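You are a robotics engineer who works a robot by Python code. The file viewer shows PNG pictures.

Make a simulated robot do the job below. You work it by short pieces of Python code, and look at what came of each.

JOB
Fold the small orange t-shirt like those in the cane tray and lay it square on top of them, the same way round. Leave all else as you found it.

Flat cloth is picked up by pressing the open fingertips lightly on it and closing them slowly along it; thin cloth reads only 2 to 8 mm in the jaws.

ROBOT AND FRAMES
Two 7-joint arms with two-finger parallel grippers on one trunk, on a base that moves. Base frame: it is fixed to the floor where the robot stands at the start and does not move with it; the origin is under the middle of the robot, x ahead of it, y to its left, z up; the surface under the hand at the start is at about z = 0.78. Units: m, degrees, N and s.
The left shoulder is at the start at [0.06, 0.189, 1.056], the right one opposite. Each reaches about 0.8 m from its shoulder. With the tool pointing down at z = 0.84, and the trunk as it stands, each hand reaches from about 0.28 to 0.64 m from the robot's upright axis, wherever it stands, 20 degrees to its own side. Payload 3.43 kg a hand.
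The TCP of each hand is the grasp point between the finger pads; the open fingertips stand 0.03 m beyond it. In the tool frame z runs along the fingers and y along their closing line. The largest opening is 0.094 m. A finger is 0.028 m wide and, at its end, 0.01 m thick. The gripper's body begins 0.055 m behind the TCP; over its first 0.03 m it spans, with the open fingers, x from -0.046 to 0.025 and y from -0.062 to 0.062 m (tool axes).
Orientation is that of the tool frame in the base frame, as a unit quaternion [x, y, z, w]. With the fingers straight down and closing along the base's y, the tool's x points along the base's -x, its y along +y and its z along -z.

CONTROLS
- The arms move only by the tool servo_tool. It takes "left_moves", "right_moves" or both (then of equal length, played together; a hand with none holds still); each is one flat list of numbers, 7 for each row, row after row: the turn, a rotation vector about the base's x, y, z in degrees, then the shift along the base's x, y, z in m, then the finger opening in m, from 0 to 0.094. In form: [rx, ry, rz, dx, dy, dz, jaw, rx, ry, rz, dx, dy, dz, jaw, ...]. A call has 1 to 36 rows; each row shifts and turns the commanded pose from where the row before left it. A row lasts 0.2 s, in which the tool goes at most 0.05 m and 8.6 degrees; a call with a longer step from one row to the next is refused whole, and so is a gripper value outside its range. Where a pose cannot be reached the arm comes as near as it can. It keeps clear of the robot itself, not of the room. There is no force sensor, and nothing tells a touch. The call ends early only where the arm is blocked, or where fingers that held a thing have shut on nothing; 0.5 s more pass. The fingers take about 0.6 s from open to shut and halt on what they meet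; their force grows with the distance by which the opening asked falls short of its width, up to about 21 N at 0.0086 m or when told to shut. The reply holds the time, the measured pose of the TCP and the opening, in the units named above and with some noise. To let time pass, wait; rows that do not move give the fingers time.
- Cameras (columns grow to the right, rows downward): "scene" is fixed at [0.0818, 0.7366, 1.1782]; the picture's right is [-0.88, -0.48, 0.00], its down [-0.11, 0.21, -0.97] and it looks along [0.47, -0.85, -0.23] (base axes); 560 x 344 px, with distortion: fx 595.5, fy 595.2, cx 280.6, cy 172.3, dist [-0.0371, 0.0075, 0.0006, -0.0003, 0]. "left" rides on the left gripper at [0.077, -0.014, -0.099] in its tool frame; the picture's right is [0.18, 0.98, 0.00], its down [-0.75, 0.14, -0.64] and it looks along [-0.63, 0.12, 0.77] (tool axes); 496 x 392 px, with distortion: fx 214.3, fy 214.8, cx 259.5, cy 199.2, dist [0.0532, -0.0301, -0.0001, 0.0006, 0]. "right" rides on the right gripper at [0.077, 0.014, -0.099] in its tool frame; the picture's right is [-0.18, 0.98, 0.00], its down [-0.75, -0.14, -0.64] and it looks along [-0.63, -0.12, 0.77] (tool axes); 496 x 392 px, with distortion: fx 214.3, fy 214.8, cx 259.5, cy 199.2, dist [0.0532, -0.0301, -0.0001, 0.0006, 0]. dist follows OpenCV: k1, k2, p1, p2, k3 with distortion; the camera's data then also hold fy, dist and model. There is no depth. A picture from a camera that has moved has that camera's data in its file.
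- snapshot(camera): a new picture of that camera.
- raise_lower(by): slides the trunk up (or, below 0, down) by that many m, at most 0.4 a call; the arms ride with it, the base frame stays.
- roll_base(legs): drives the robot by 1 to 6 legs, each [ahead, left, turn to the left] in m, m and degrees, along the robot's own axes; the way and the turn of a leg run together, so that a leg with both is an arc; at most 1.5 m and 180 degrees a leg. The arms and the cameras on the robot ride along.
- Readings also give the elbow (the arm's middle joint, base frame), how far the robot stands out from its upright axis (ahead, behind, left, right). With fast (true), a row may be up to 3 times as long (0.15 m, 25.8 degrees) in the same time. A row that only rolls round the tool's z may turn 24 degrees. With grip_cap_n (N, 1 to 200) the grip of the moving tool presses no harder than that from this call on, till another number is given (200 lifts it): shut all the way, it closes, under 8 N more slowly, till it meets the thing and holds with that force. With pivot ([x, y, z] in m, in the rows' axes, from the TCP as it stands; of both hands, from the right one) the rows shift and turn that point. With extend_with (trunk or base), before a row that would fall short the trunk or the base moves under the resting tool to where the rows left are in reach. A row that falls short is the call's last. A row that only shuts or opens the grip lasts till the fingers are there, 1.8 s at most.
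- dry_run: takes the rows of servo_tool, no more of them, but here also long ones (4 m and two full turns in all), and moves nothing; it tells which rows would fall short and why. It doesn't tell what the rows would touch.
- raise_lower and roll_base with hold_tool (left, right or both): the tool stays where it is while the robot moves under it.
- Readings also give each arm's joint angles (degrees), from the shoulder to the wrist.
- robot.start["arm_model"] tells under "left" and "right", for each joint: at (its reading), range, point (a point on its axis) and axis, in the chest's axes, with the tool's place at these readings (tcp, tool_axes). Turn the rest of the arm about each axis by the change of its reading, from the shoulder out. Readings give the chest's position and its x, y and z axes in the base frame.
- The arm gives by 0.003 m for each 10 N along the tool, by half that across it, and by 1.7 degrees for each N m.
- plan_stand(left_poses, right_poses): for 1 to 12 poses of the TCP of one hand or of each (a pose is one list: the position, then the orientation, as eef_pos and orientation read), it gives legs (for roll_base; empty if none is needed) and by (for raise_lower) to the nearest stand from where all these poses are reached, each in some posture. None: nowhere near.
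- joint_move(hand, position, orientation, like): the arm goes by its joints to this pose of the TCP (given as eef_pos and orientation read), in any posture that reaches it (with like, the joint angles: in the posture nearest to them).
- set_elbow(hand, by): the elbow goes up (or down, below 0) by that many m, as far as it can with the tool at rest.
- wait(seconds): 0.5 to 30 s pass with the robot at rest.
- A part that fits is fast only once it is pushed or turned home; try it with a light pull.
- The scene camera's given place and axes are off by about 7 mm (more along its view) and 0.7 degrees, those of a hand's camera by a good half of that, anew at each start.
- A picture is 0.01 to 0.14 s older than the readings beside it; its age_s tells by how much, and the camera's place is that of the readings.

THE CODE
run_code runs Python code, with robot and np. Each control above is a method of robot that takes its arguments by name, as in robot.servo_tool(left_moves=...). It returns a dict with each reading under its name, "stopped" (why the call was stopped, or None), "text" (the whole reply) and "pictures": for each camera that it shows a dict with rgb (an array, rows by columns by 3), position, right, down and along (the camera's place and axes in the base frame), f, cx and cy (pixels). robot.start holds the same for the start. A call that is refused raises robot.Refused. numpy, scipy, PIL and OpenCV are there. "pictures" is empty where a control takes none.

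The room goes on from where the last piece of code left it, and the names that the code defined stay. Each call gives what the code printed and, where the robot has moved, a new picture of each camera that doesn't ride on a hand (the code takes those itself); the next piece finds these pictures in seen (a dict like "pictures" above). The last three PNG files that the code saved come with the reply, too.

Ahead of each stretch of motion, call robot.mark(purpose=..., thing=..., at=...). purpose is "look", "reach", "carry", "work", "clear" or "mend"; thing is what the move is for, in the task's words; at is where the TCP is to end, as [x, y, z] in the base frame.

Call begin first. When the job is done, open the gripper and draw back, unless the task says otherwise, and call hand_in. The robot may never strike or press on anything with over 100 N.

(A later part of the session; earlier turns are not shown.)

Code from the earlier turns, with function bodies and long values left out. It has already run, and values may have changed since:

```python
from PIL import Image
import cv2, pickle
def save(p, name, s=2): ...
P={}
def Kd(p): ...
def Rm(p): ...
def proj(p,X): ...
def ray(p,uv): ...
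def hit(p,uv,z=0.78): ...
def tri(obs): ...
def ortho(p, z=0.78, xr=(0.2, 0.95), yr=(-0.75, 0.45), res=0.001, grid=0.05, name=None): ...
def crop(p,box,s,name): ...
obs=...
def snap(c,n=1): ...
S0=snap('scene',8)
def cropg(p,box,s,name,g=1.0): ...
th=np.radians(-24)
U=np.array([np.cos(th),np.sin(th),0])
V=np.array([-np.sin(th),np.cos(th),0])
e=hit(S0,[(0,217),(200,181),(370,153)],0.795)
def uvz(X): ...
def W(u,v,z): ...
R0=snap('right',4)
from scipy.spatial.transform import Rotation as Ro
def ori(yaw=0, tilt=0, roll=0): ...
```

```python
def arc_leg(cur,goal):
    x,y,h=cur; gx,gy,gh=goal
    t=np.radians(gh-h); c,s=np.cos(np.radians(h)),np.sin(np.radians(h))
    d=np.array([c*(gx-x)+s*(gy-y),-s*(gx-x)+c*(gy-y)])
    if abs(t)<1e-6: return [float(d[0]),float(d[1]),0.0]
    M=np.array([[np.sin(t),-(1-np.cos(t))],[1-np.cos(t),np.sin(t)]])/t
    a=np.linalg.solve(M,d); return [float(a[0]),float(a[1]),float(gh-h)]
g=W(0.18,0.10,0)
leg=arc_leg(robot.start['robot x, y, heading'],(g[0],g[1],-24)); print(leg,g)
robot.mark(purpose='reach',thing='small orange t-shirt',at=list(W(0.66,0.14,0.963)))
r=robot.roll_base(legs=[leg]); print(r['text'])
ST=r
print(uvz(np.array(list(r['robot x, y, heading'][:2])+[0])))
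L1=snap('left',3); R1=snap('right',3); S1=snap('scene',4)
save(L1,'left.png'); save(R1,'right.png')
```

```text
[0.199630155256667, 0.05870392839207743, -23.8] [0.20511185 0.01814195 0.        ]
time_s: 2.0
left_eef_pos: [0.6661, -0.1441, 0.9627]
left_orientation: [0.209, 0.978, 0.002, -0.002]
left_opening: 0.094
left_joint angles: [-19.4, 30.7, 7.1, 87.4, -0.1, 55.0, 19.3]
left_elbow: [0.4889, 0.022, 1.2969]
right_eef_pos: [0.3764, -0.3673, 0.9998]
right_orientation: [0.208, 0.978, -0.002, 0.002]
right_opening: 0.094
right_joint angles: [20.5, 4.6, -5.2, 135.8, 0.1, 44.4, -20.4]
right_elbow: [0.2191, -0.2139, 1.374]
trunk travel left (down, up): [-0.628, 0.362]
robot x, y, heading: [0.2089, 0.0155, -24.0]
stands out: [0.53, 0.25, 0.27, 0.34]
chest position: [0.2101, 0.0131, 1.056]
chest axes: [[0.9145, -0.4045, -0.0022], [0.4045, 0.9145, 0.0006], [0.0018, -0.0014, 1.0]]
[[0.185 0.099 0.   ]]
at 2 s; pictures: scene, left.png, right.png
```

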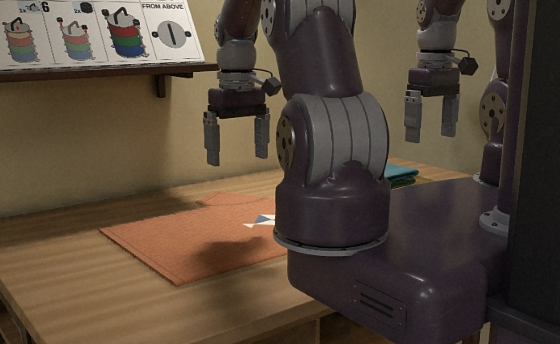

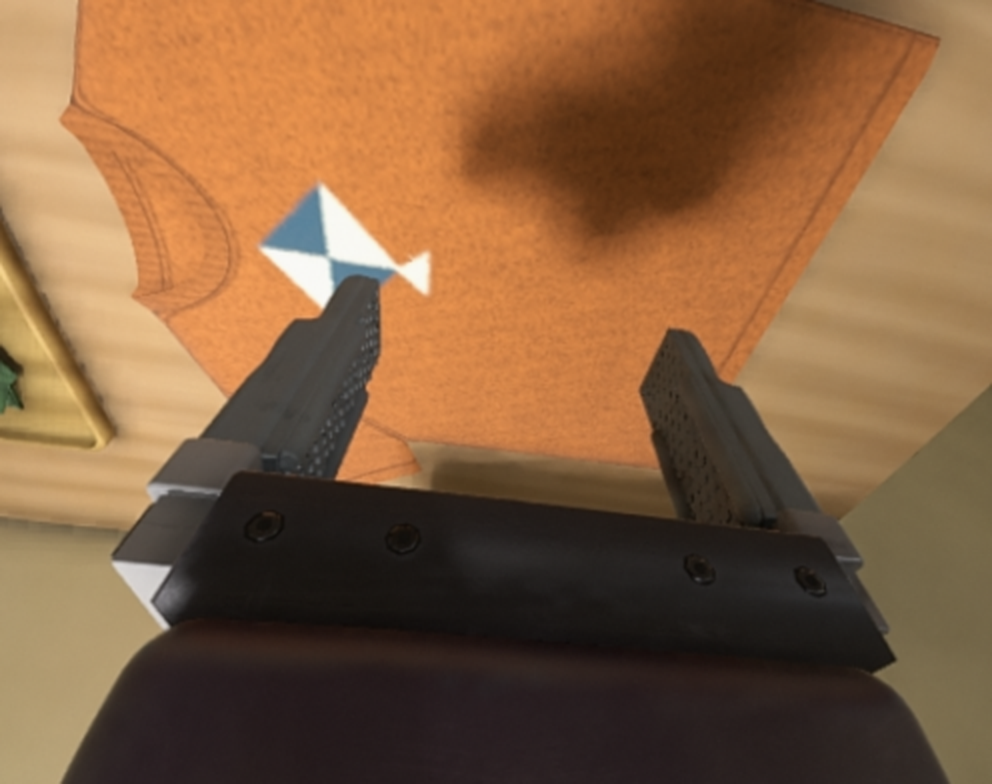

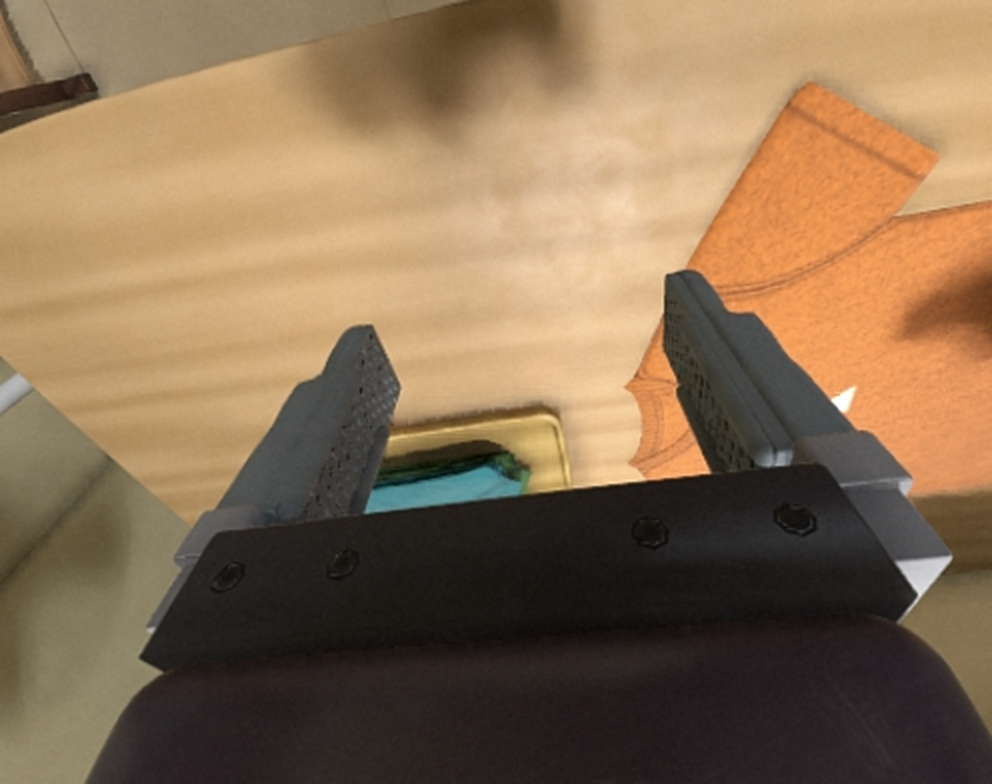

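```python
from scipy.spatial.transform import Slerp
def upd(r):
    global ST
    ST=r; return r
def pose(h): return np.array(ST[h+'_eef_pos']),Ro.from_quat(ST[h+'_orientation'])
CMD={}
def cur(h):
    if h in CMD: return CMD[h]
    p,R=pose(h); return (p,R,ST[h+'_opening'])
def ease(n):
    t=np.arange(1,n+1)/n; return 0.5*t+0.5*(3*t*t-2*t**3)
def seg(a,b,n,e=True):
    p0,R0,j0=a; p1,R1,j1=b; out=[]
    d=(R1*R0.inv()).as_rotvec()
    for s in (ease(n) if e else np.arange(1,n+1)/n):
        out.append((p0+(p1-p0)*s,Ro.from_rotvec(d*s)*R0,j0+(j1-j0)*s))
    return out
def nseg(a,b,step=0.035,deg=6.5):
    return int(max(1,np.ceil(np.linalg.norm(b[0]-a[0])/step),np.ceil(np.degrees((b[1]*a[1].inv()).magnitude())/deg)))
def rows(a,path):
    out=[]
    for b in path:
        out+=list(np.degrees((b[1]*a[1].inv()).as_rotvec()))+list(b[0]-a[0])+[float(np.clip(b[2],0,0.094))]; a=b
    return [float(x) for x in out]
def show(r):
    for h in ('left','right'):
        p=np.array(r[h+'_eef_pos']); R=Ro.from_quat(r[h+'_orientation'])
        z=R.apply([0,0,1])
        print(h,np.round([p@U,p@V,p[2]],4),'zaxis',uvz(z)[0],'open',r[h+'_opening'],'q',r[h+'_joint angles'])
    print('t',r['time_s'],'stopped',r['stopped'],'chest z',r['chest position'][2])
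def play(L=None,R=None,dry=False,**kw):
    a={}
    if L: a['left_moves']=rows(cur('left'),L)
    if R: a['right_moves']=rows(cur('right'),R)
    if dry:
        r=robot.dry_run(**a); print(r['text']); return r
    r=upd(robot.servo_tool(**a,**kw))
    if r['stopped']:
        CMD.clear(); print(r['text'])
    else:
        if L: CMD['left']=L[-1]
        if R: CMD['right']=R[-1]
    show(r); return r
tgt=(W(0.73,-0.25,0.95),ori(-10,25),0.094)
path=seg(cur('right'),tgt,nseg(cur('right'),tgt))
play(R=path,dry=True)
```

```text
every row is in reach
at 2 s; pictures: scene
```

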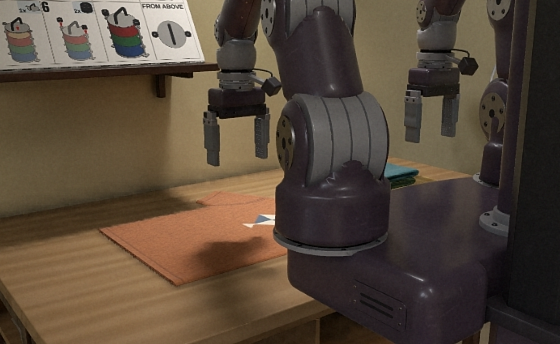

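```python
robot.mark(purpose='look',thing='folded t-shirts in the cane tray',at=list(tgt[0]))
play(R=path)
R2=snap('right',6)
Image.fromarray(R2['rgb'][::-1,::-1]).resize((1488,1176),Image.LANCZOS).save('right.png')
def orthoT(p,z=0.79,ur=(0.38,1.0),vr=(-0.5,0.42),res=0.0008,grid=0.05,name=None,g=1.0):
    us=np.arange(ur[1],ur[0],-res); vs=np.arange(vr[1],vr[0],-res)
    Vv,Uu=np.meshgrid(vs,us)
    X=Uu.reshape(-1,1)*U+Vv.reshape(-1,1)*V+np.array([0,0,z])
    uv=proj(p,X).astype(np.float32)
    src=(255*(p['rgb']/255.)**g).astype(np.uint8)
    im=np.ascontiguousarray(cv2.remap(src,uv[:,0].reshape(Uu.shape),uv[:,1].reshape(Uu.shape),cv2.INTER_CUBIC))
    if grid:
        ov=im.copy()
        gu=np.arange(np.ceil(ur[0]/grid)*grid,ur[1],grid); gv=np.arange(np.ceil(vr[0]/grid)*grid,vr[1],grid)
        for x in gu:
            r=int(round((ur[1]-x)/res)); cv2.line(ov,(0,r),(im.shape[1],r),(255,255,255),1)
        for y in gv:
            c=int(round((vr[1]-y)/res)); cv2.line(ov,(c,0),(c,im.shape[0]),(255,255,255),1)
        im=cv2.addWeighted(ov,0.25,im,0.75,0)
        for x in gu:
            r=int(round((ur[1]-x)/res)); cv2.putText(im,'%.2f'%x,(0,r+4),cv2.FONT_HERSHEY_SIMPLEX,0.45,(255,255,0),1)
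        for y in gv:
            c=int(round((vr[1]-y)/res)); cv2.putText(im,'%.2f'%y,(c-18,12),cv2.FONT_HERSHEY_SIMPLEX,0.45,(255,255,0),1)
    if name: Image.fromarray(im).save(name)
    return im
orthoT(R2,0.835,(0.62,0.95),(-0.52,-0.12),0.0004,name='o1.png',g=0.8)
orthoT(L1,0.795,name='o2.png')
```

```text
left [0.6663 0.1391 0.9635] zaxis [-0.005  0.003 -1.   ] open 0.094 q [-19.5, 30.5, 7.2, 87.6, -0.1, 54.9, 19.3]
right [ 0.7282 -0.2495  0.951 ] zaxis [ 0.416 -0.072 -0.906] open 0.094 q [20.0, 34.6, -2.6, 102.5, 11.7, 21.1, -20.2]
t 4.7 stopped None chest z 1.056
at 5 s; pictures: scene, right.png, o1.png, o2.png
```

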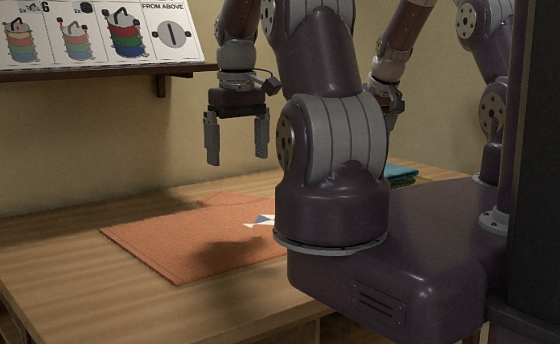

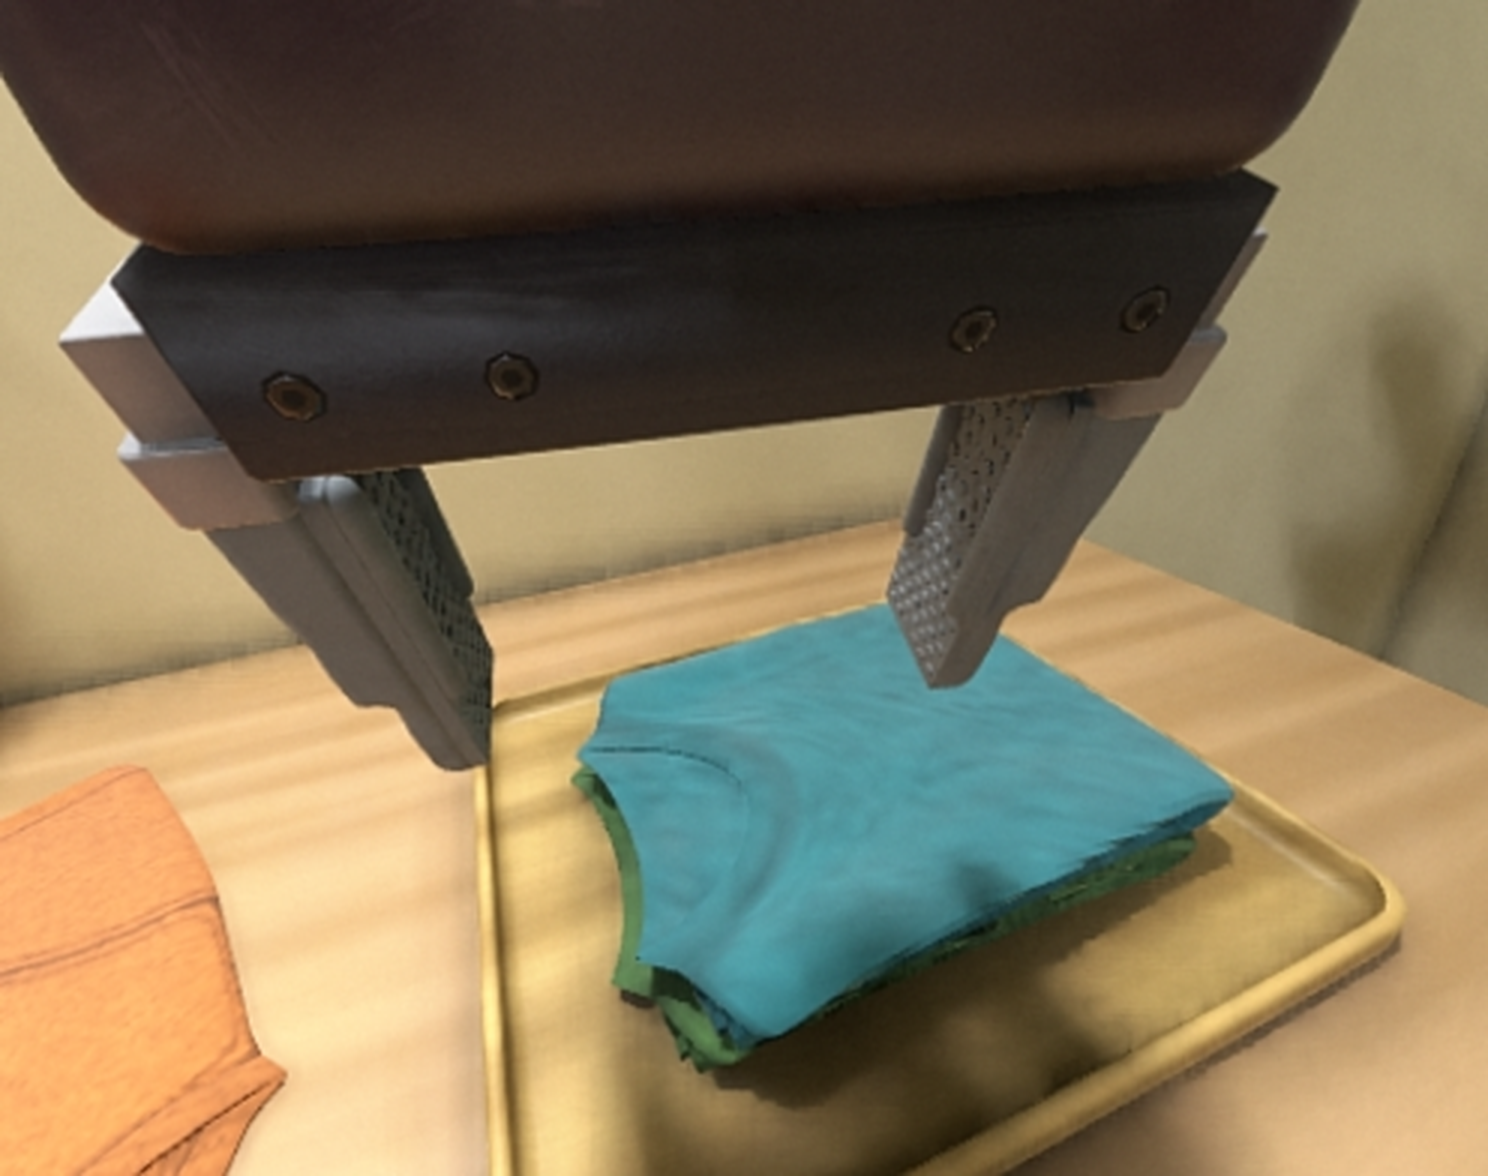

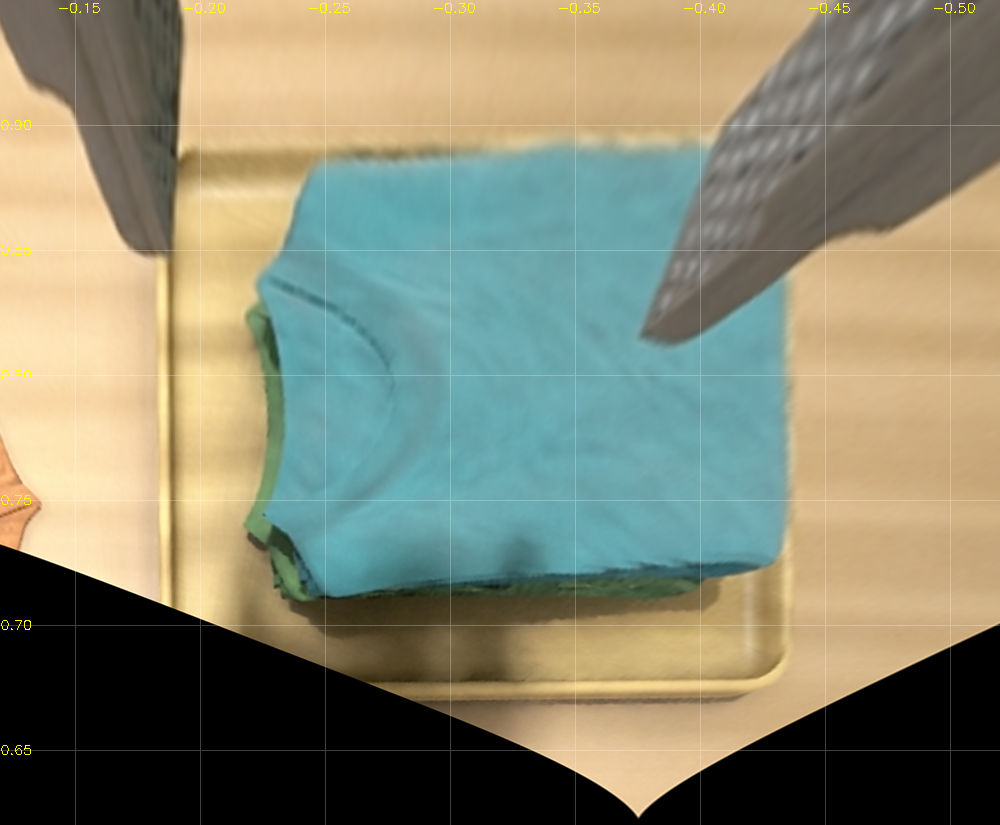

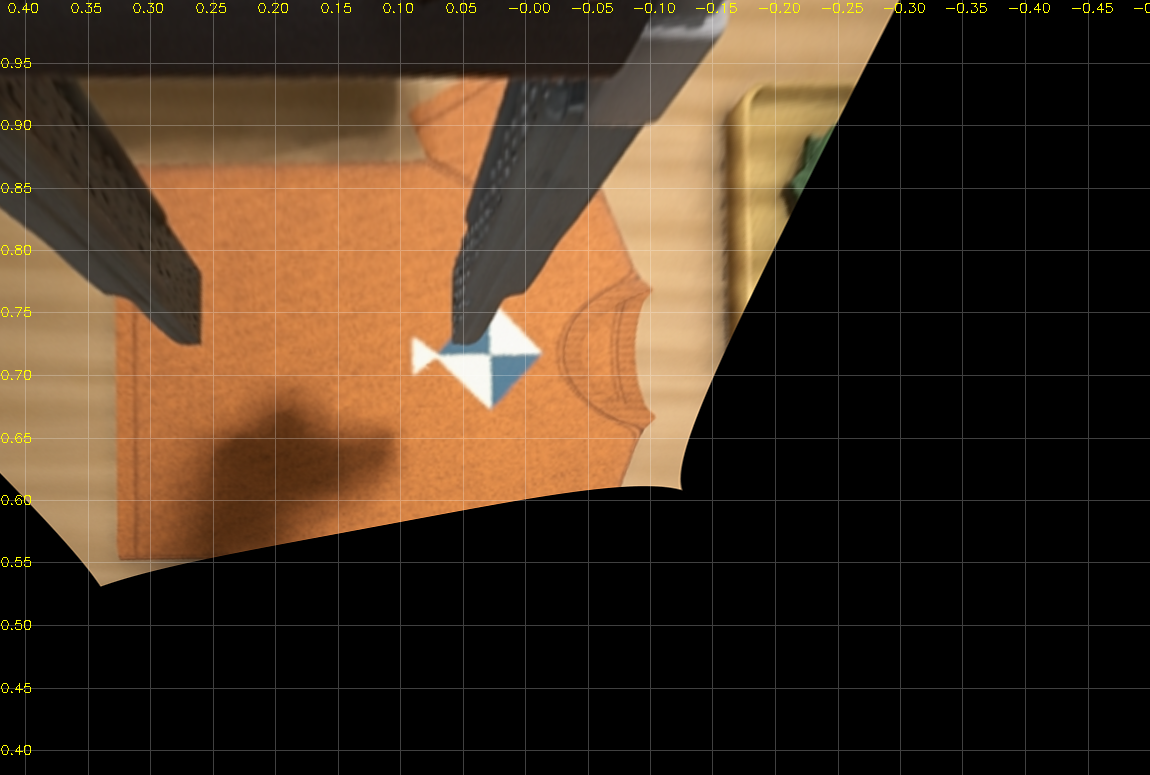

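```python
L0=P['left']
def tiles(items,name,half=14,s=9,cols=5):
    T=[]
    for lab,p,uv in items:
        x,y=int(round(uv[0])),int(round(uv[1]))
        a=cv2.copyMakeBorder(p['rgb'],half,half,half,half,cv2.BORDER_CONSTANT)[y:y+2*half+1,x:x+2*half+1]
        a=cv2.resize(a,None,fx=s,fy=s,interpolation=cv2.INTER_CUBIC)
        c=(int((uv[0]-x+half+.5)*s),int((uv[1]-y+half+.5)*s))
        cv2.drawMarker(a,c,(255,0,255),cv2.MARKER_CROSS,14,1); cv2.putText(a,lab,(2,14),cv2.FONT_HERSHEY_SIMPLEX,0.5,(0,255,255),1)
        T.append(a)
    while len(T)%cols: T.append(np.zeros_like(T[0]))
    Image.fromarray(np.vstack([np.hstack(T[i:i+cols]) for i in range(0,len(T),cols)])).save(name)
PIC={'S0':S0,'L0':L0,'L1':L1,'R0':R0,'R1':R1,'R2':R2}
F={'kite':{'S0':(271.5,219.3),'L0':(42.8,185.3),'L1':(164.3,129.3)},
'kiteN':{'S0':(286,224.7),'L0':(43.3,165),'L1':(159.6,91.3)},
'kiteT':{'S0':(288.3,215.2),'L0':(11,173.5),'L1':(129.8,123)},
'hemN':{'S0':(176.7,284.7),'L0':(263.8,200.8),'L1':(469.3,19.3)},
'colN':{'S0':(337.4,214.7),'R0':(237.8,231.3),'R1':(312.3,192.8),'L1':(30,59.8)},
'colF':{'S0':(304.8,202.8),'R1':(314.5,232),'R2':(400,32.7),'L1':(66,147.5)},
'slvNo':{'S0':(371,253.7),'R0':(320.3,160.8),'R1':(404.8,40.5)},
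'slvNi':{'S0':(310.4,254.7),'L0':(110.8,94.3),'R1':(469.5,78)},
'pitN':{'S0':(306.5,248),'L0':(94.8,113.3),'R1':(448,108)},
'slvFo':{'S0':(220.5,191.2),'R2':(447.5,136),'L0':(26,260.5)},
'slvFi':{'S0':(195.7,201.5),'L1':(210,235)},
'hemF':{'S0':(98.7,228.8)},
}
tiles([(k+' '+n,PIC[n],uv) for k in F for n,uv in F[k].items()],'c.png',cols=6)
```

```text
at 5 s; pictures: c.png
```

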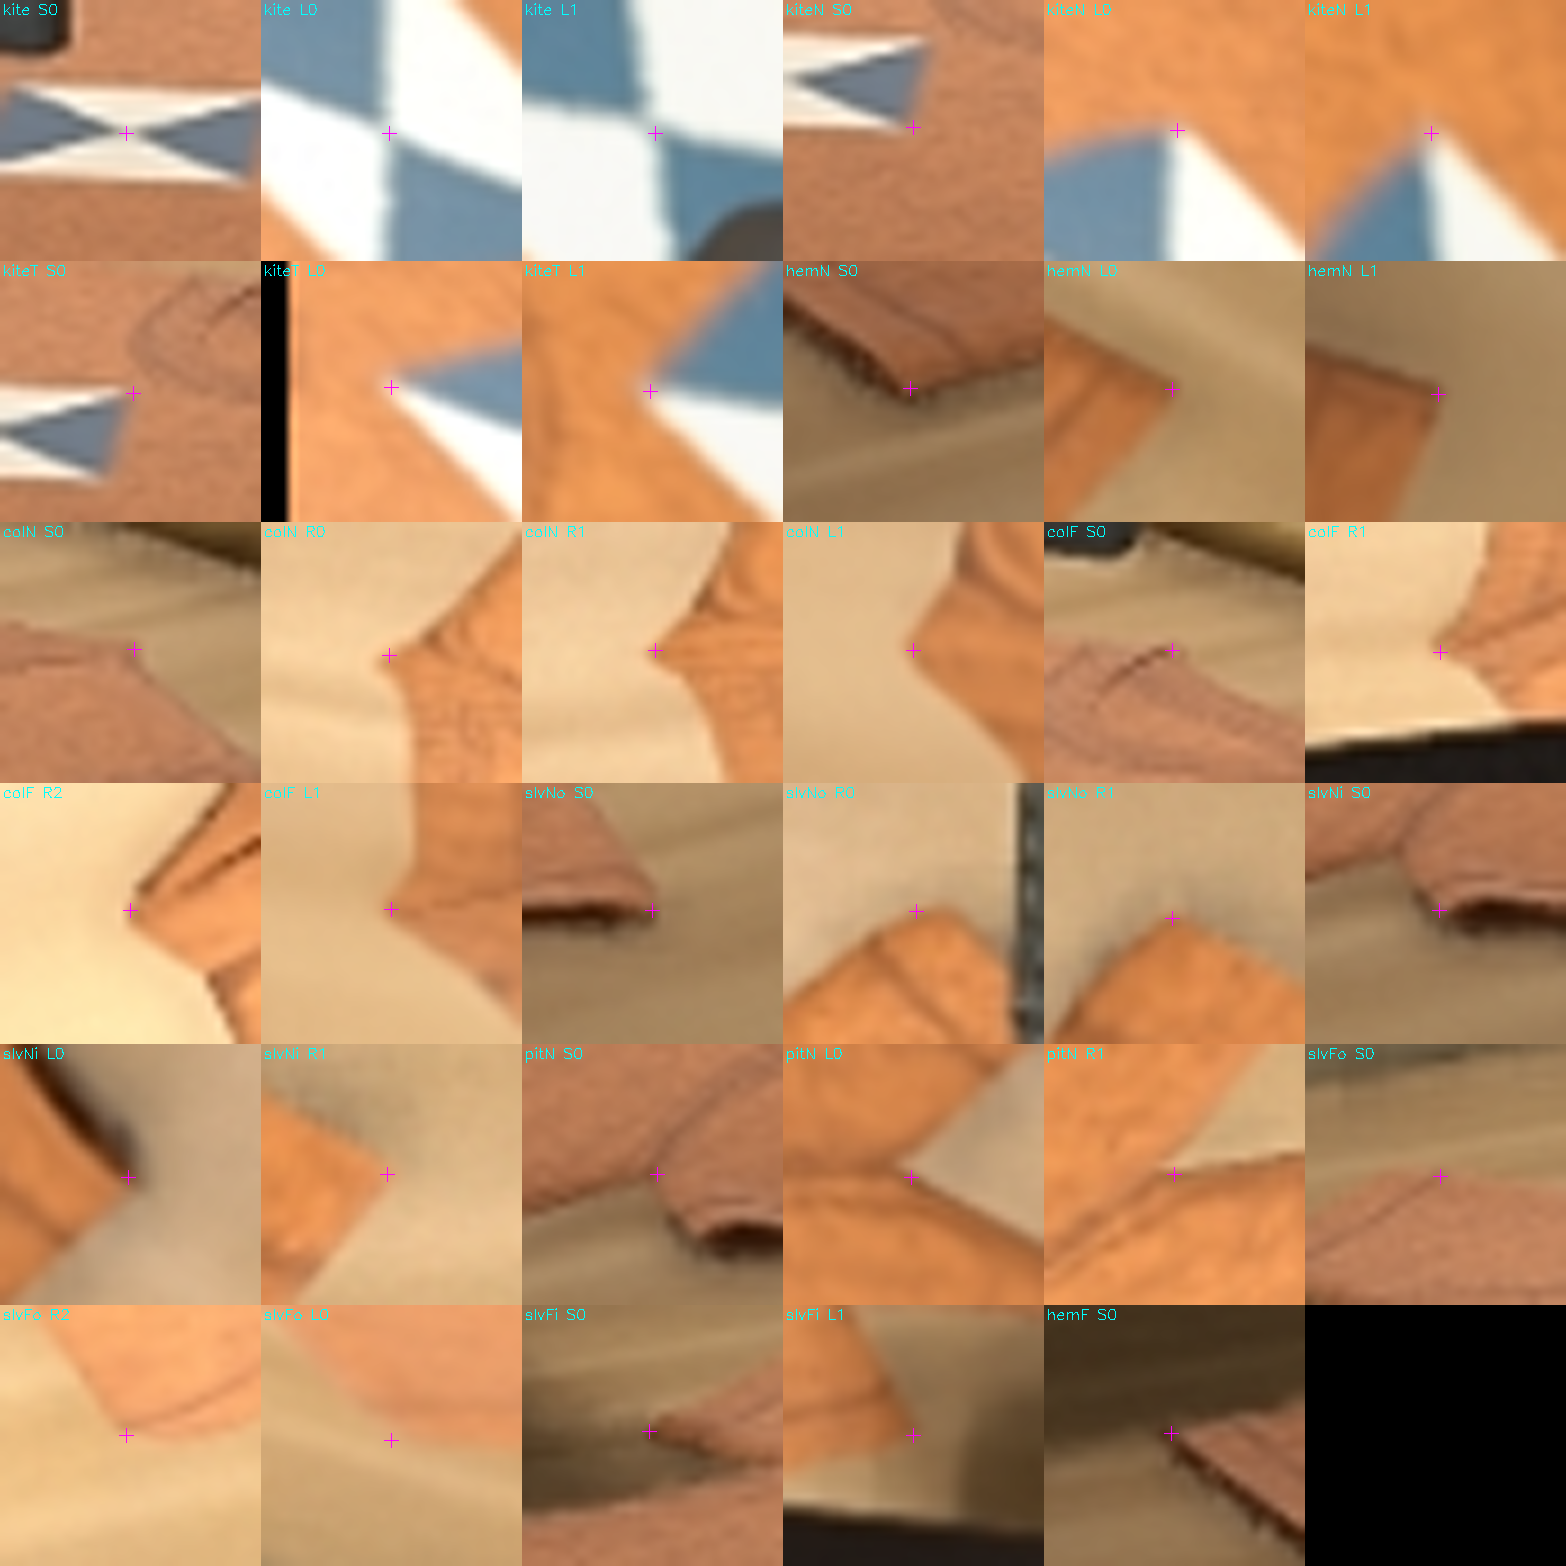

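```python
from scipy.optimize import least_squares
F['kite'].update(L0=(42.5,184.8),L1=(163.7,128.5)); F['kiteN'].update(L0=(42.6,164.3),L1=(159.2,91))
F['kiteT'].update(S0=(287.8,214.6),L1=(129,122.5),L0=(10.3,173.2)); F['colN'].update(R0=(236.6,231.8),R1=(311.6,193),S0=(337,214.5))
F['slvNo'].update(R0=(322.3,160),R1=(405.3,40.2)); F['pitN'].update(R1=(446.3,108),S0=(306,248),L0=(94,112.7)); del F['slvFo']['L0']; F['slvFo']['S0']=(217,190.5)
def corr(p,x):
    # x: rot vec (cam axes, rad), shift (cam axes)
    q=dict(p); M=Rm(p); M2=Ro.from_rotvec(x[:3]).as_matrix()@M
    q['right'],q['down'],q['along']=M2; q['position']=p['position']+M.T@x[3:6]; return q
def BA(F,PIC,flat,verbose=True):
    names=list(F); pics=list(PIC)
    X0=[]
    for k in names:
        o=[(PIC[n],uv) for n,uv in F[k].items()]
        X0.append(tri(o)[0] if len(o)>1 else hit(*o[0],0.795)[0])
    def unpack(x):
        cam={'S':x[0:6],'L':x[6:12],'R':x[12:18]}; z0=x[18]
        off=x[19:19+3*len(pics)].reshape(-1,3); X=x[19+3*len(pics):].reshape(-1,3); return cam,z0,off,X
    def res(x):
        cam,z0,off,X=unpack(x); r=[]
        Q={}
        for i,n in enumerate(pics):
            Q[n]=corr(PIC[n],cam[n[0]]); 
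            if n[0]!='S': Q[n]['position']=Q[n]['position']+off[i]
        for k,Xk in zip(names,X):
            for n,uv in F[k].items(): r+=list((proj(Q[n],Xk)[0]-uv)/0.7)
            if k in flat: r.append((Xk[2]-z0)/0.002)
        r+=list(cam['S'][:3]/np.radians(0.5))+list(cam['S'][3:]/0.006)
        for c in 'LR': r+=list(cam[c][:3]/np.radians(0.35))+list(cam[c][3:]/0.003)
        r+=list(off.ravel()/0.0025)
        return np.array(r)
    x0=np.r_[np.zeros(18),0.795,np.zeros(3*len(pics)),np.ravel(X0)]
    s=least_squares(res,x0,x_scale=0.01); cam,z0,off,X=unpack(s.x)
    C=np.linalg.inv(s.jac.T@s.jac)
    if verbose:
        print('cost',s.cost,'n',len(s.fun)-len(x0),'z0',z0,'+-',C[18,18]**.5)
        for c in cam: print(c,np.degrees(cam[c][:3]).round(2),cam[c][3:].round(4))
        print(dict(zip(pics,off.round(4).tolist())))
        for k,Xk in zip(names,X): print(k,uvz(Xk)[0])
    return cam,z0,dict(zip(names,X))
CAM,Z0,XS=BA(F,PIC,set(F)-{'slvNo','slvNi','slvFo','slvFi'})
```

```text
cost 10.395869397156527 n 39 z0 0.7880305257594826 +- 0.0032279590420011056
S [0.26 0.26 0.29] [-0.0034  0.002  -0.0023]
L [0.21 0.07 0.25] [-0.003   0.0017 -0.0009]
R [-0.24 -0.2  -0.07] [ 0.0009 -0.002  -0.0006]
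{'S0': [-0.0, 0.0, -0.0], 'L0': [0.0003, -0.0016, 0.0009], 'L1': [0.0004, -0.0006, 0.0003], 'R0': [0.0001, 0.0008, 0.0007], 'R1': [-0.0001, 0.0006, -0.0014], 'R2': [-0.0009, 0.0001, -0.0003]}
kite [0.725 0.021 0.788]
kiteN [0.679 0.02  0.788]
kiteT [ 0.725 -0.021  0.79 ]
hemN [0.554 0.327 0.787]
colN [ 0.673 -0.116  0.787]
colF [ 0.779 -0.113  0.788]
slvNo [ 0.465 -0.006  0.789]
slvNi [0.52  0.083 0.79 ]
pitN [0.556 0.068 0.788]
slvFo [ 0.982 -0.003  0.788]
slvFi [0.923 0.089 0.791]
hemF [0.878 0.331 0.788]
at 5 s; pictures: none, as the robot has not moved
```

```python
def C(p,c): return corr(p,CAM[c])
def rr(x,y,s=3): return (495-(x+.5)/s+.5,391-(y+.5)/s+.5)
for k,a,b in [('colN',rr(640,960),(349,184)),('colF',rr(580,753),(321.5,175.7)),('shF',rr(608,683),(319,168.5)),('foldN',rr(1232,795),(418.5,171)),('shN',rr(770,1035),(371.5,183)),('greenN',rr(613,983),(342.5,191.5)),('greenF',rr(572,780),(313,180.5))]:
    X,e=tri([(C(R2,'R'),a),(C(S0,'S'),b)]); print(k,uvz(X)[0],e)
print('far fold',uvz(hit(C(S0,'S'),(370,158),0.83)))
AM=robot.start['arm_model']
def fk(h,q):
    m=AM[h]; R=np.eye(3); t=np.zeros(3); pts=[]
    for i in range(7):
        a=np.array(m['axis'][i]); p=np.array(m['point'][i]); pts.append(R@p+t)
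        Ri=Ro.from_rotvec(a/np.linalg.norm(a)*np.radians(q[i]-m['at'][i])).as_matrix()
        t=R@(p-Ri@p)+t; R=R@Ri
    return R@np.array(m['tcp'])+t, R@np.array(m['tool_axes']).T, np.array(pts)
def chest(): return np.array(ST['chest position']),np.array(ST['chest axes']).T
def ik(h,p,R,q0,dz=0,shift=np.zeros(3)):
    c,A=chest(); c=c+np.array([0,0,dz])+shift
    pl=A.T@(p-c); Rl=A.T@R.as_matrix()
    rg=np.array(AM[h]['range'])
    def res(q):
        x,M,_=fk(h,q); return np.r_[(x-pl)*1000,Ro.from_matrix(M@Rl.T).as_rotvec()*300,(q-q0)*0.003]
    s=least_squares(res,np.clip(q0,rg[:,0]+1.01,rg[:,1]-1.01),bounds=(rg[:,0]+1,rg[:,1]-1))
    return s.x,np.linalg.norm(s.fun[:6]),fk(h,s.x)[2]@A.T+c
for h in ('left','right'):
    c,A=chest(); print(A@fk(h,ST[h+'_joint angles'])[0]+c,ST[h+'_eef_pos'])
def o2(yaw,tu=0,tv=0):
    # tu>0: fingers point away from the robot; tv>0: fingers point to the left
    return Ro.from_euler('z',-24,degrees=True)*Ro.from_euler('y',-tu,degrees=True)*Ro.from_euler('x',tv,degrees=True)*Ro.from_euler('z',yaw,degrees=True)*Ro.from_quat([0,1,0,0])
print(uvz(o2(90,20,10).apply([0,0,1])),uvz(o2(90).apply([1,0,0])))
for dz in (0,0.1,0.15,0.2,0.25):
    print('dz',dz)
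    for h,yaw,v,ps in (('right',90,0.01,[(0.50,0.815,0),(0.45,0.815,0),(0.45,1.1,10),(0.45,1.33,25),(0.45,1.33,45),(0.6,1.15,30),(0.80,0.97,25),(0.85,0.93,30),(0.62,0.84,0)]),('left',-90,0.305,[(0.58,0.815,0),(0.45,1.24,25),(0.80,0.88,25),(0.84,0.85,30),(0.7,0.83,0)])):
        q=np.array(ST[h+'_joint angles']); q[6]=0
        out=[]
        for u,z,t in ps:
            q,e,_=ik(h,W(u,v,z),o2(yaw,t),q,dz); out.append(round(e,1))
        print(h,out,q.round())
```

```text
colN [ 0.753 -0.224  0.819] [array([0.6, 0.6]), array([0.3, 0.2])]
colF [ 0.85  -0.222  0.82 ] [array([-0.4, -0.5]), array([-0.2, -0.2])]
shF [ 0.884 -0.242  0.829] [array([-0.4, -0.6]), array([-0.2, -0.3])]
foldN [ 0.727 -0.436  0.825] [array([-1.6,  0.1]), array([-0.5,  0.2])]
shN [ 0.712 -0.252  0.827] [array([-2.7, -2. ]), array([-1. , -0.3])]
greenN [ 0.763 -0.214  0.8  ] [array([1.1, 1.1]), array([0.5, 0.3])]
greenF [ 0.866 -0.213  0.802] [array([2.4, 3.1]), array([1.5, 1.6])]
far fold [[ 0.892 -0.431  0.83 ]]
[ 0.66387412 -0.14290338  0.96434235] [0.6653, -0.1439, 0.9635]
[ 0.56294471 -0.52306651  0.95251047] [0.5638, -0.5241, 0.951]
[[ 0.337  0.174 -0.925]] [[-0. -1.  0.]]
dz 0
right [np.float64(0.0), np.float64(0.0), np.float64(18.7), np.float64(134.3), np.float64(84.5), np.float64(0.0), np.float64(0.0), np.float64(0.0), np.float64(0.0)] [-15.  41.   0. 112.  -0.  27. -75.]
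left [np.float64(0.0), np.float64(77.8), np.float64(0.0), np.float64(0.0), np.float64(0.0)] [  2.  55.  -8.  98.   0.  36. -92.]
dz 0.1
right [np.float64(0.0), np.float64(0.0), np.float64(0.0), np.float64(72.6), np.float64(48.4), np.float64(0.0), np.float64(0.0), np.float64(0.0), np.float64(0.0)] [-15.  58.  -1. 108.  -0.  15. -75.]
left [np.float64(0.0), np.float64(21.6), np.float64(0.0), np.float64(0.0), np.float64(0.0)] [  2.  69.  -8.  93.   0.  27. -92.]
dz 0.15
right [np.float64(0.0), np.float64(0.0), np.float64(0.0), np.float64(40.3), np.float64(31.5), np.float64(0.0), np.float64(0.0), np.float64(0.0), np.float64(0.0)] [-15.  67.  -2. 105.  -0.  11. -75.]
left [np.float64(0.0), np.float64(32.9), np.float64(0.0), np.float64(0.0), np.float64(0.0)] [  2.  72.   1.  82.   0.  24. -92.]
dz 0.2
right [np.float64(0.0), np.float64(0.0), np.float64(11.4), np.float64(90.3), np.float64(44.7), np.float64(0.0), np.float64(20.2), np.float64(19.3), np.float64(19.6)] [ -15.   80.  -12.  109.   96.   -0. -171.]
left [np.float64(0.0), np.float64(43.6), np.float64(0.0), np.float64(0.0), np.float64(0.0)] [  2.  77.   8.  71.   0.  24. -92.]
dz 0.25
right [np.float64(0.0), np.float64(0.0), np.float64(0.0), np.float64(72.9), np.float64(46.1), np.float64(0.0), np.float64(12.4), np.float64(16.6), np.float64(17.1)] [ -15.   89.  -12.  101.   96.   -0. -171.]
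left [np.float64(0.0), np.float64(43.2), np.float64(0.0), np.float64(0.0), np.float64(0.0)] [  2.  88.   6.  63.   0.  24. -92.]
at 5 s; pictures: none, as the robot has not moved
```

```python
tl=(W(0.631,0.311,0.872),o2(-90),0.06); tr=(W(0.641,-0.073,0.872),o2(90),0.06)
n=16
pl=seg(cur('left'),tl,n); pr=seg(cur('right'),tr,n)
# keep the right hand high until it has left the tray
pr=[(p+np.array([0,0,0.02*np.sin(np.pi*(i+1)/n)]),R,j) for i,(p,R,j) in enumerate(pr)]
d=robot.dry_run(left_moves=rows(cur('left'),pl),right_moves=rows(cur('right'),pr)); print(d['text'])
if 'every row' in d['text']:
    robot.mark(purpose='reach',thing='small orange t-shirt (shoulder and hem on the near fold line)',at=list(W(0.641,-0.073,0.813)))
    play(pl,pr)
    L3=snap('left',4); R3=snap('right',4)
    def two(a,b,name,s=2):
        im=Image.fromarray(np.hstack([a['rgb'][::-1,::-1],b['rgb'][::-1,::-1]])); im.resize((int(im.width*s),int(im.height*s)),Image.LANCZOS).save(name)
    two(L3,R3,'h.png',1.8)
    orthoT(C(L3,'L'),0.788,(0.5,0.8),(0.1,0.42),0.0004,name='o1.png')
    orthoT(C(R3,'R'),0.788,(0.48,0.82),(-0.18,0.14),0.0004,name='o2.png')
```

```text
every row is in reach
left [0.6304 0.3115 0.8726] zaxis [-0.    -0.004 -1.   ] open 0.0612 q [3.7, 26.6, 18.4, 101.7, 0.5, 33.2, -94.1]
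right [ 0.6396 -0.072   0.8736] zaxis [ 0.  0. -1.] open 0.061 q [-2.6, 34.4, 4.9, 107.8, 0.0, 32.8, -87.4]
t 9.0 stopped None chest z 1.056
at 9 s; pictures: scene, h.png, o1.png, o2.png
```

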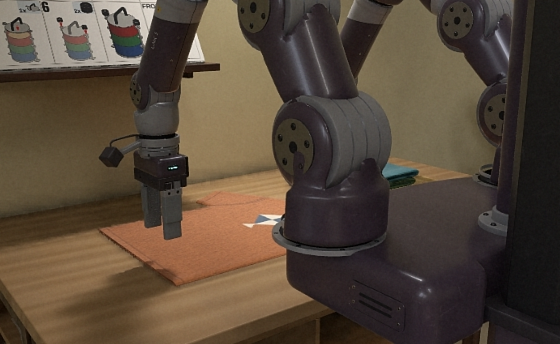

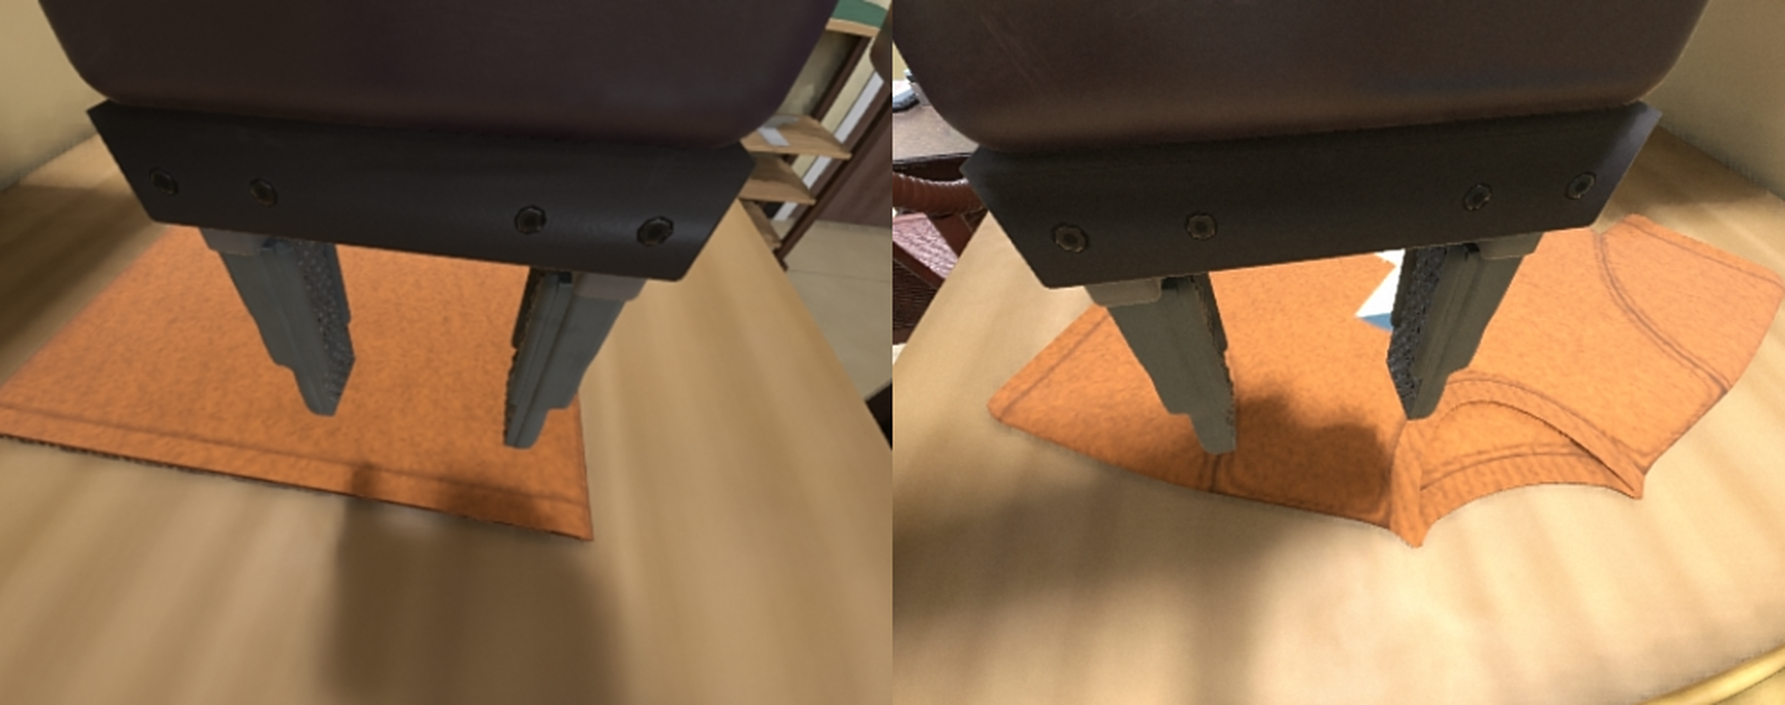

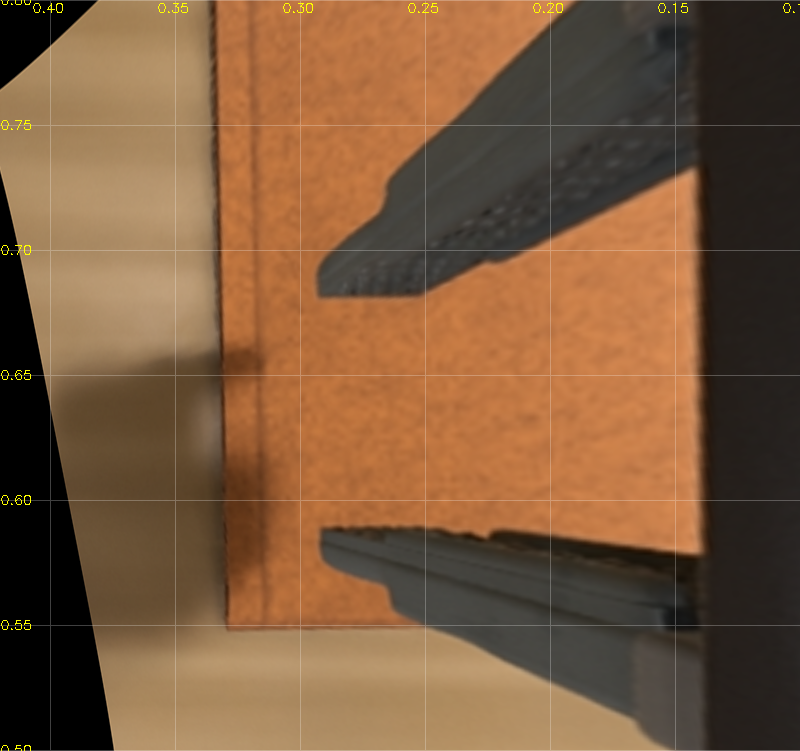

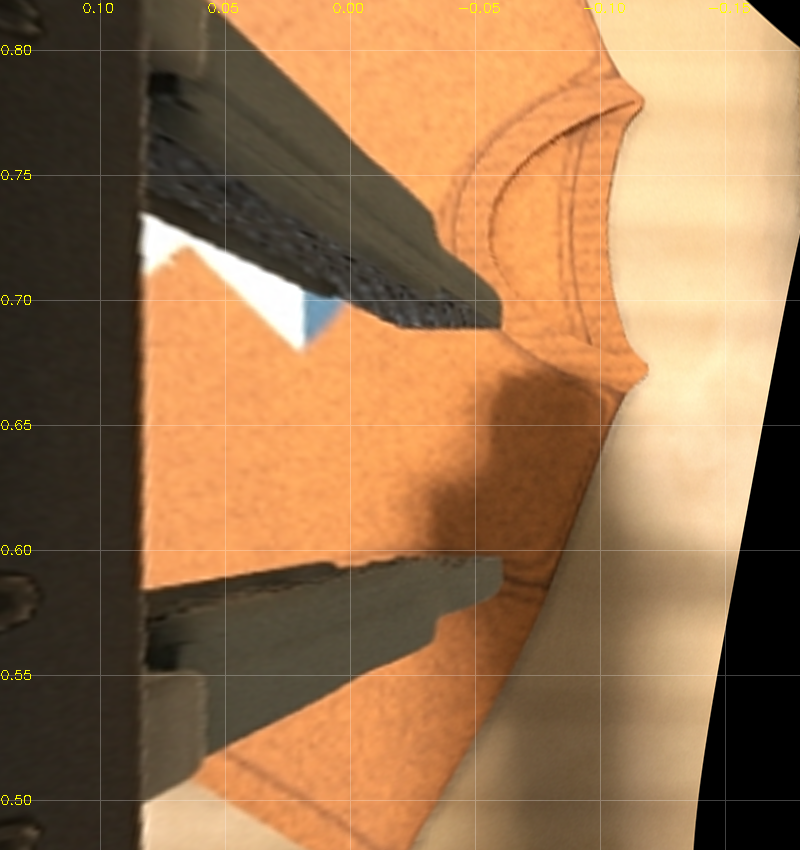

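```python
PIC.update(L3=L3,R3=R3)
F['hemN']['L3']=rr(592,540,1.8)
F['colN']['R3']=rr(1418-893,546,1.8); F['colF']['R3']=rr(1641-893,497,1.8); F['kiteN']['R3']=rr(1355-893,316,1.8); F['slvNo']['R3']=rr(988-893,407,1.8)
tiles([(k+' '+n,PIC[n],uv) for k in F for n,uv in F[k].items() if n in('L3','R3')],'c.png',cols=5)
CAM,Z0,XS=BA(F,PIC,set(F)-{'slvNo','slvNi','slvFo','slvFi'})
cropg(L3,(300,120,496,200),7,'d.png',0.7)
```

```text
cost 13.546595437103559 n 49 z0 0.7884167831196276 +- 0.002812640813451714
S [0.17 0.3  0.13] [-0.0034  0.0037 -0.0036]
L [ 0.19 -0.01  0.35] [-0.0011  0.0024 -0.0014]
R [-0.2  -0.38 -0.11] [ 0.0005 -0.0013  0.0006]
{'S0': [0.0, -0.0, -0.0], 'L0': [0.0002, -0.0021, 0.0013], 'L1': [-0.0002, -0.0006, 0.0011], 'R0': [-0.0005, 0.0003, 0.0002], 'R1': [-0.0007, 0.0007, -0.0018], 'R2': [-0.0011, 0.0001, -0.0003], 'L3': [0.0017, -0.0013, -0.0006], 'R3': [0.0005, 0.0021, 0.0006]}
kite [0.724 0.022 0.789]
kiteN [0.679 0.022 0.79 ]
kiteT [ 0.725 -0.019  0.79 ]
hemN [0.553 0.329 0.788]
colN [ 0.673 -0.115  0.788]
colF [ 0.78  -0.113  0.788]
slvNo [ 0.466 -0.006  0.788]
slvNi [0.521 0.083 0.789]
pitN [0.557 0.069 0.787]
slvFo [ 0.983 -0.002  0.788]
slvFi [0.922 0.091 0.793]
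hemF [0.88  0.331 0.788]
at 9 s; pictures: c.png, d.png
```

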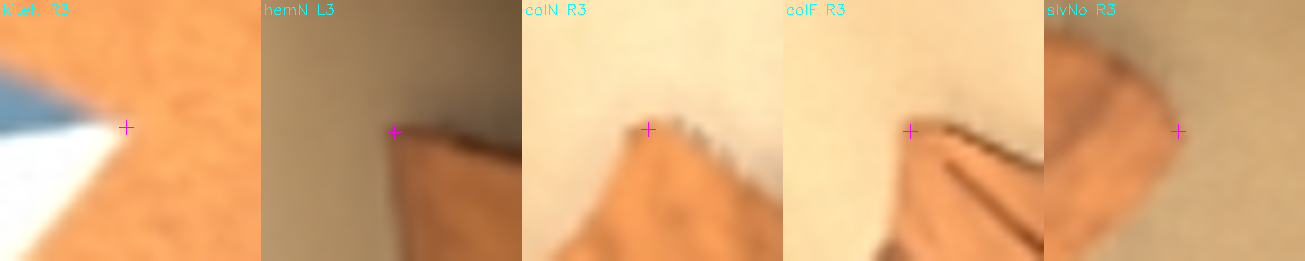

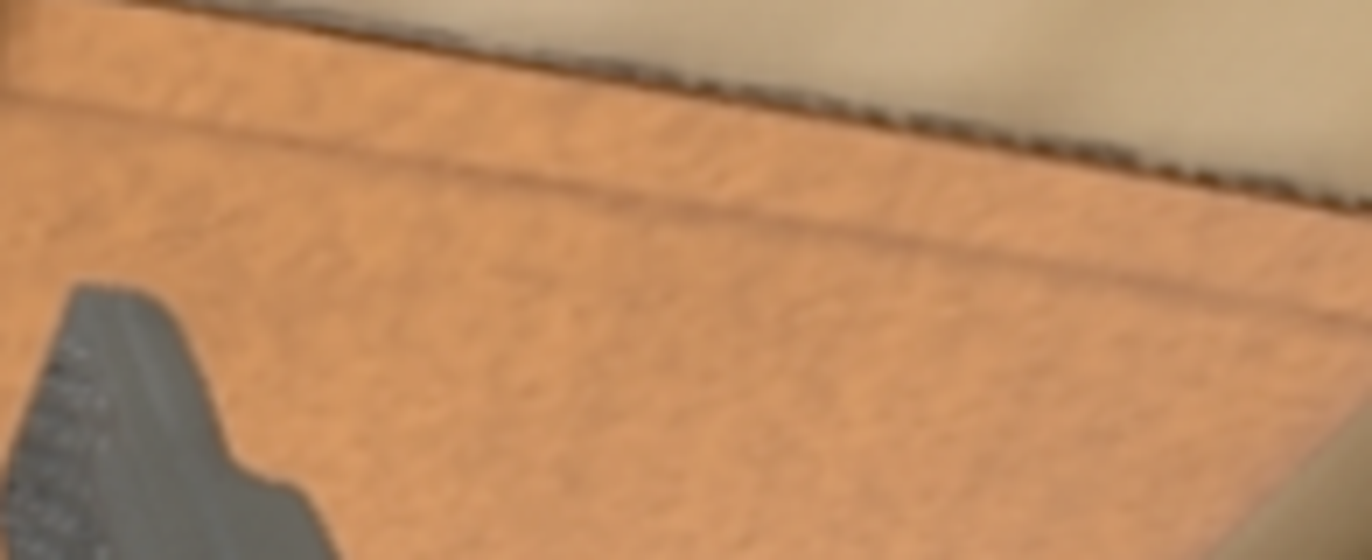

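```python
def dev(n=6):
    rs=[robot.snapshot(camera='left') for i in range(n)]
    out={}
    for h in ('left','right'):
        m=np.mean([r[h+'_eef_pos'] for r in rs],0); d=m-cur(h)[0]
        out[h]=np.round([d@U*1000,d@V*1000,d[2]*1000,1000*np.mean([r[h+'_opening'] for r in rs])],1)
    print('dev mm (u,v,z,open)',out); return out
dev()
def line(h,pts):
    # pts: list of (u,v,z,R,jaw,n)
    a=cur(h); out=[]
    for u,v,z,R,j,n in pts:
        b=(W(u,v,z),R,j); out+=seg(a,b,n,False); a=b
    return out
pl=line('left',[(0.631,0.313,0.828,o2(-90),0.06,2),(0.631,0.313,0.813,o2(-90),0.06,3)])
pr=line('right',[(0.641,-0.074,0.828,o2(90),0.06,2),(0.641,-0.074,0.813,o2(90),0.06,3)])
play(pl,pr); dev()
two(snap('left',2),snap('right',2),'h.png',1.8)
```

```text
Traceback (most recent call last):
  File "code14", line 9, in <module>
    dev()
    ~~~^^
  File "code14", line 6, in dev
    m=np.mean([r[h+'_eef_pos'] for r in rs],0); d=m-cur(h)[0]
               ~^^^^^^^^^^^^^^
KeyError: 'left_eef_pos'
at 9 s; pictures: none, as the robot has not moved
```

```python
OFF={'left':np.array([0.077,-0.014,-0.099]),'right':np.array([0.077,0.014,-0.099])}
def dev(n=4):
    out={}
    for h in ('left','right'):
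        ms=np.array([robot.snapshot(camera=h)['pictures'][h]['position'] for i in range(n)])
        d=ms.mean(0)-cur(h)[1].apply(OFF[h])-cur(h)[0]
        out[h]=np.round([d@U*1000,d@V*1000,d[2]*1000,ms[:,2].std()*1000],1)
    print('dev mm (u,v,z,sd)',out); return out
dev()
def line(h,pts):
    # pts: list of (u,v,z,R,jaw,n)
    a=cur(h); out=[]
    for u,v,z,R,j,n in pts:
        b=(W(u,v,z),R,j); out+=seg(a,b,n,False); a=b
    return out
pl=line('left',[(0.631,0.313,0.828,o2(-90),0.06,2),(0.631,0.313,0.813,o2(-90),0.06,3)])
pr=line('right',[(0.641,-0.074,0.828,o2(90),0.06,2),(0.641,-0.074,0.813,o2(90),0.06,3)])
play(pl,pr); dev()
two(snap('left',2),snap('right',2),'h.png',1.8)
```

```text
dev mm (u,v,z,sd) {'left': array([-1.4,  2.9,  1.1,  0. ]), 'right': array([-2.5,  0.2,  2.7,  0. ])}
left [0.6299 0.3133 0.8137] zaxis [ 0.002 -0.001 -1.   ] open 0.0612 q [3.7, 33.4, 22.2, 99.2, -0.1, 25.0, -93.6]
right [ 0.6392 -0.0732  0.815 ] zaxis [ 0.003  0.001 -1.   ] open 0.061 q [-2.4, 41.1, 8.6, 105.5, 0.0, 24.6, -87.5]
t 11.2 stopped None chest z 1.056
dev mm (u,v,z,sd) {'left': array([-2.1,  2. ,  1.7,  0. ]), 'right': array([-3.1, -0.1,  3.4,  0. ])}
at 11 s; pictures: scene, h.png
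```

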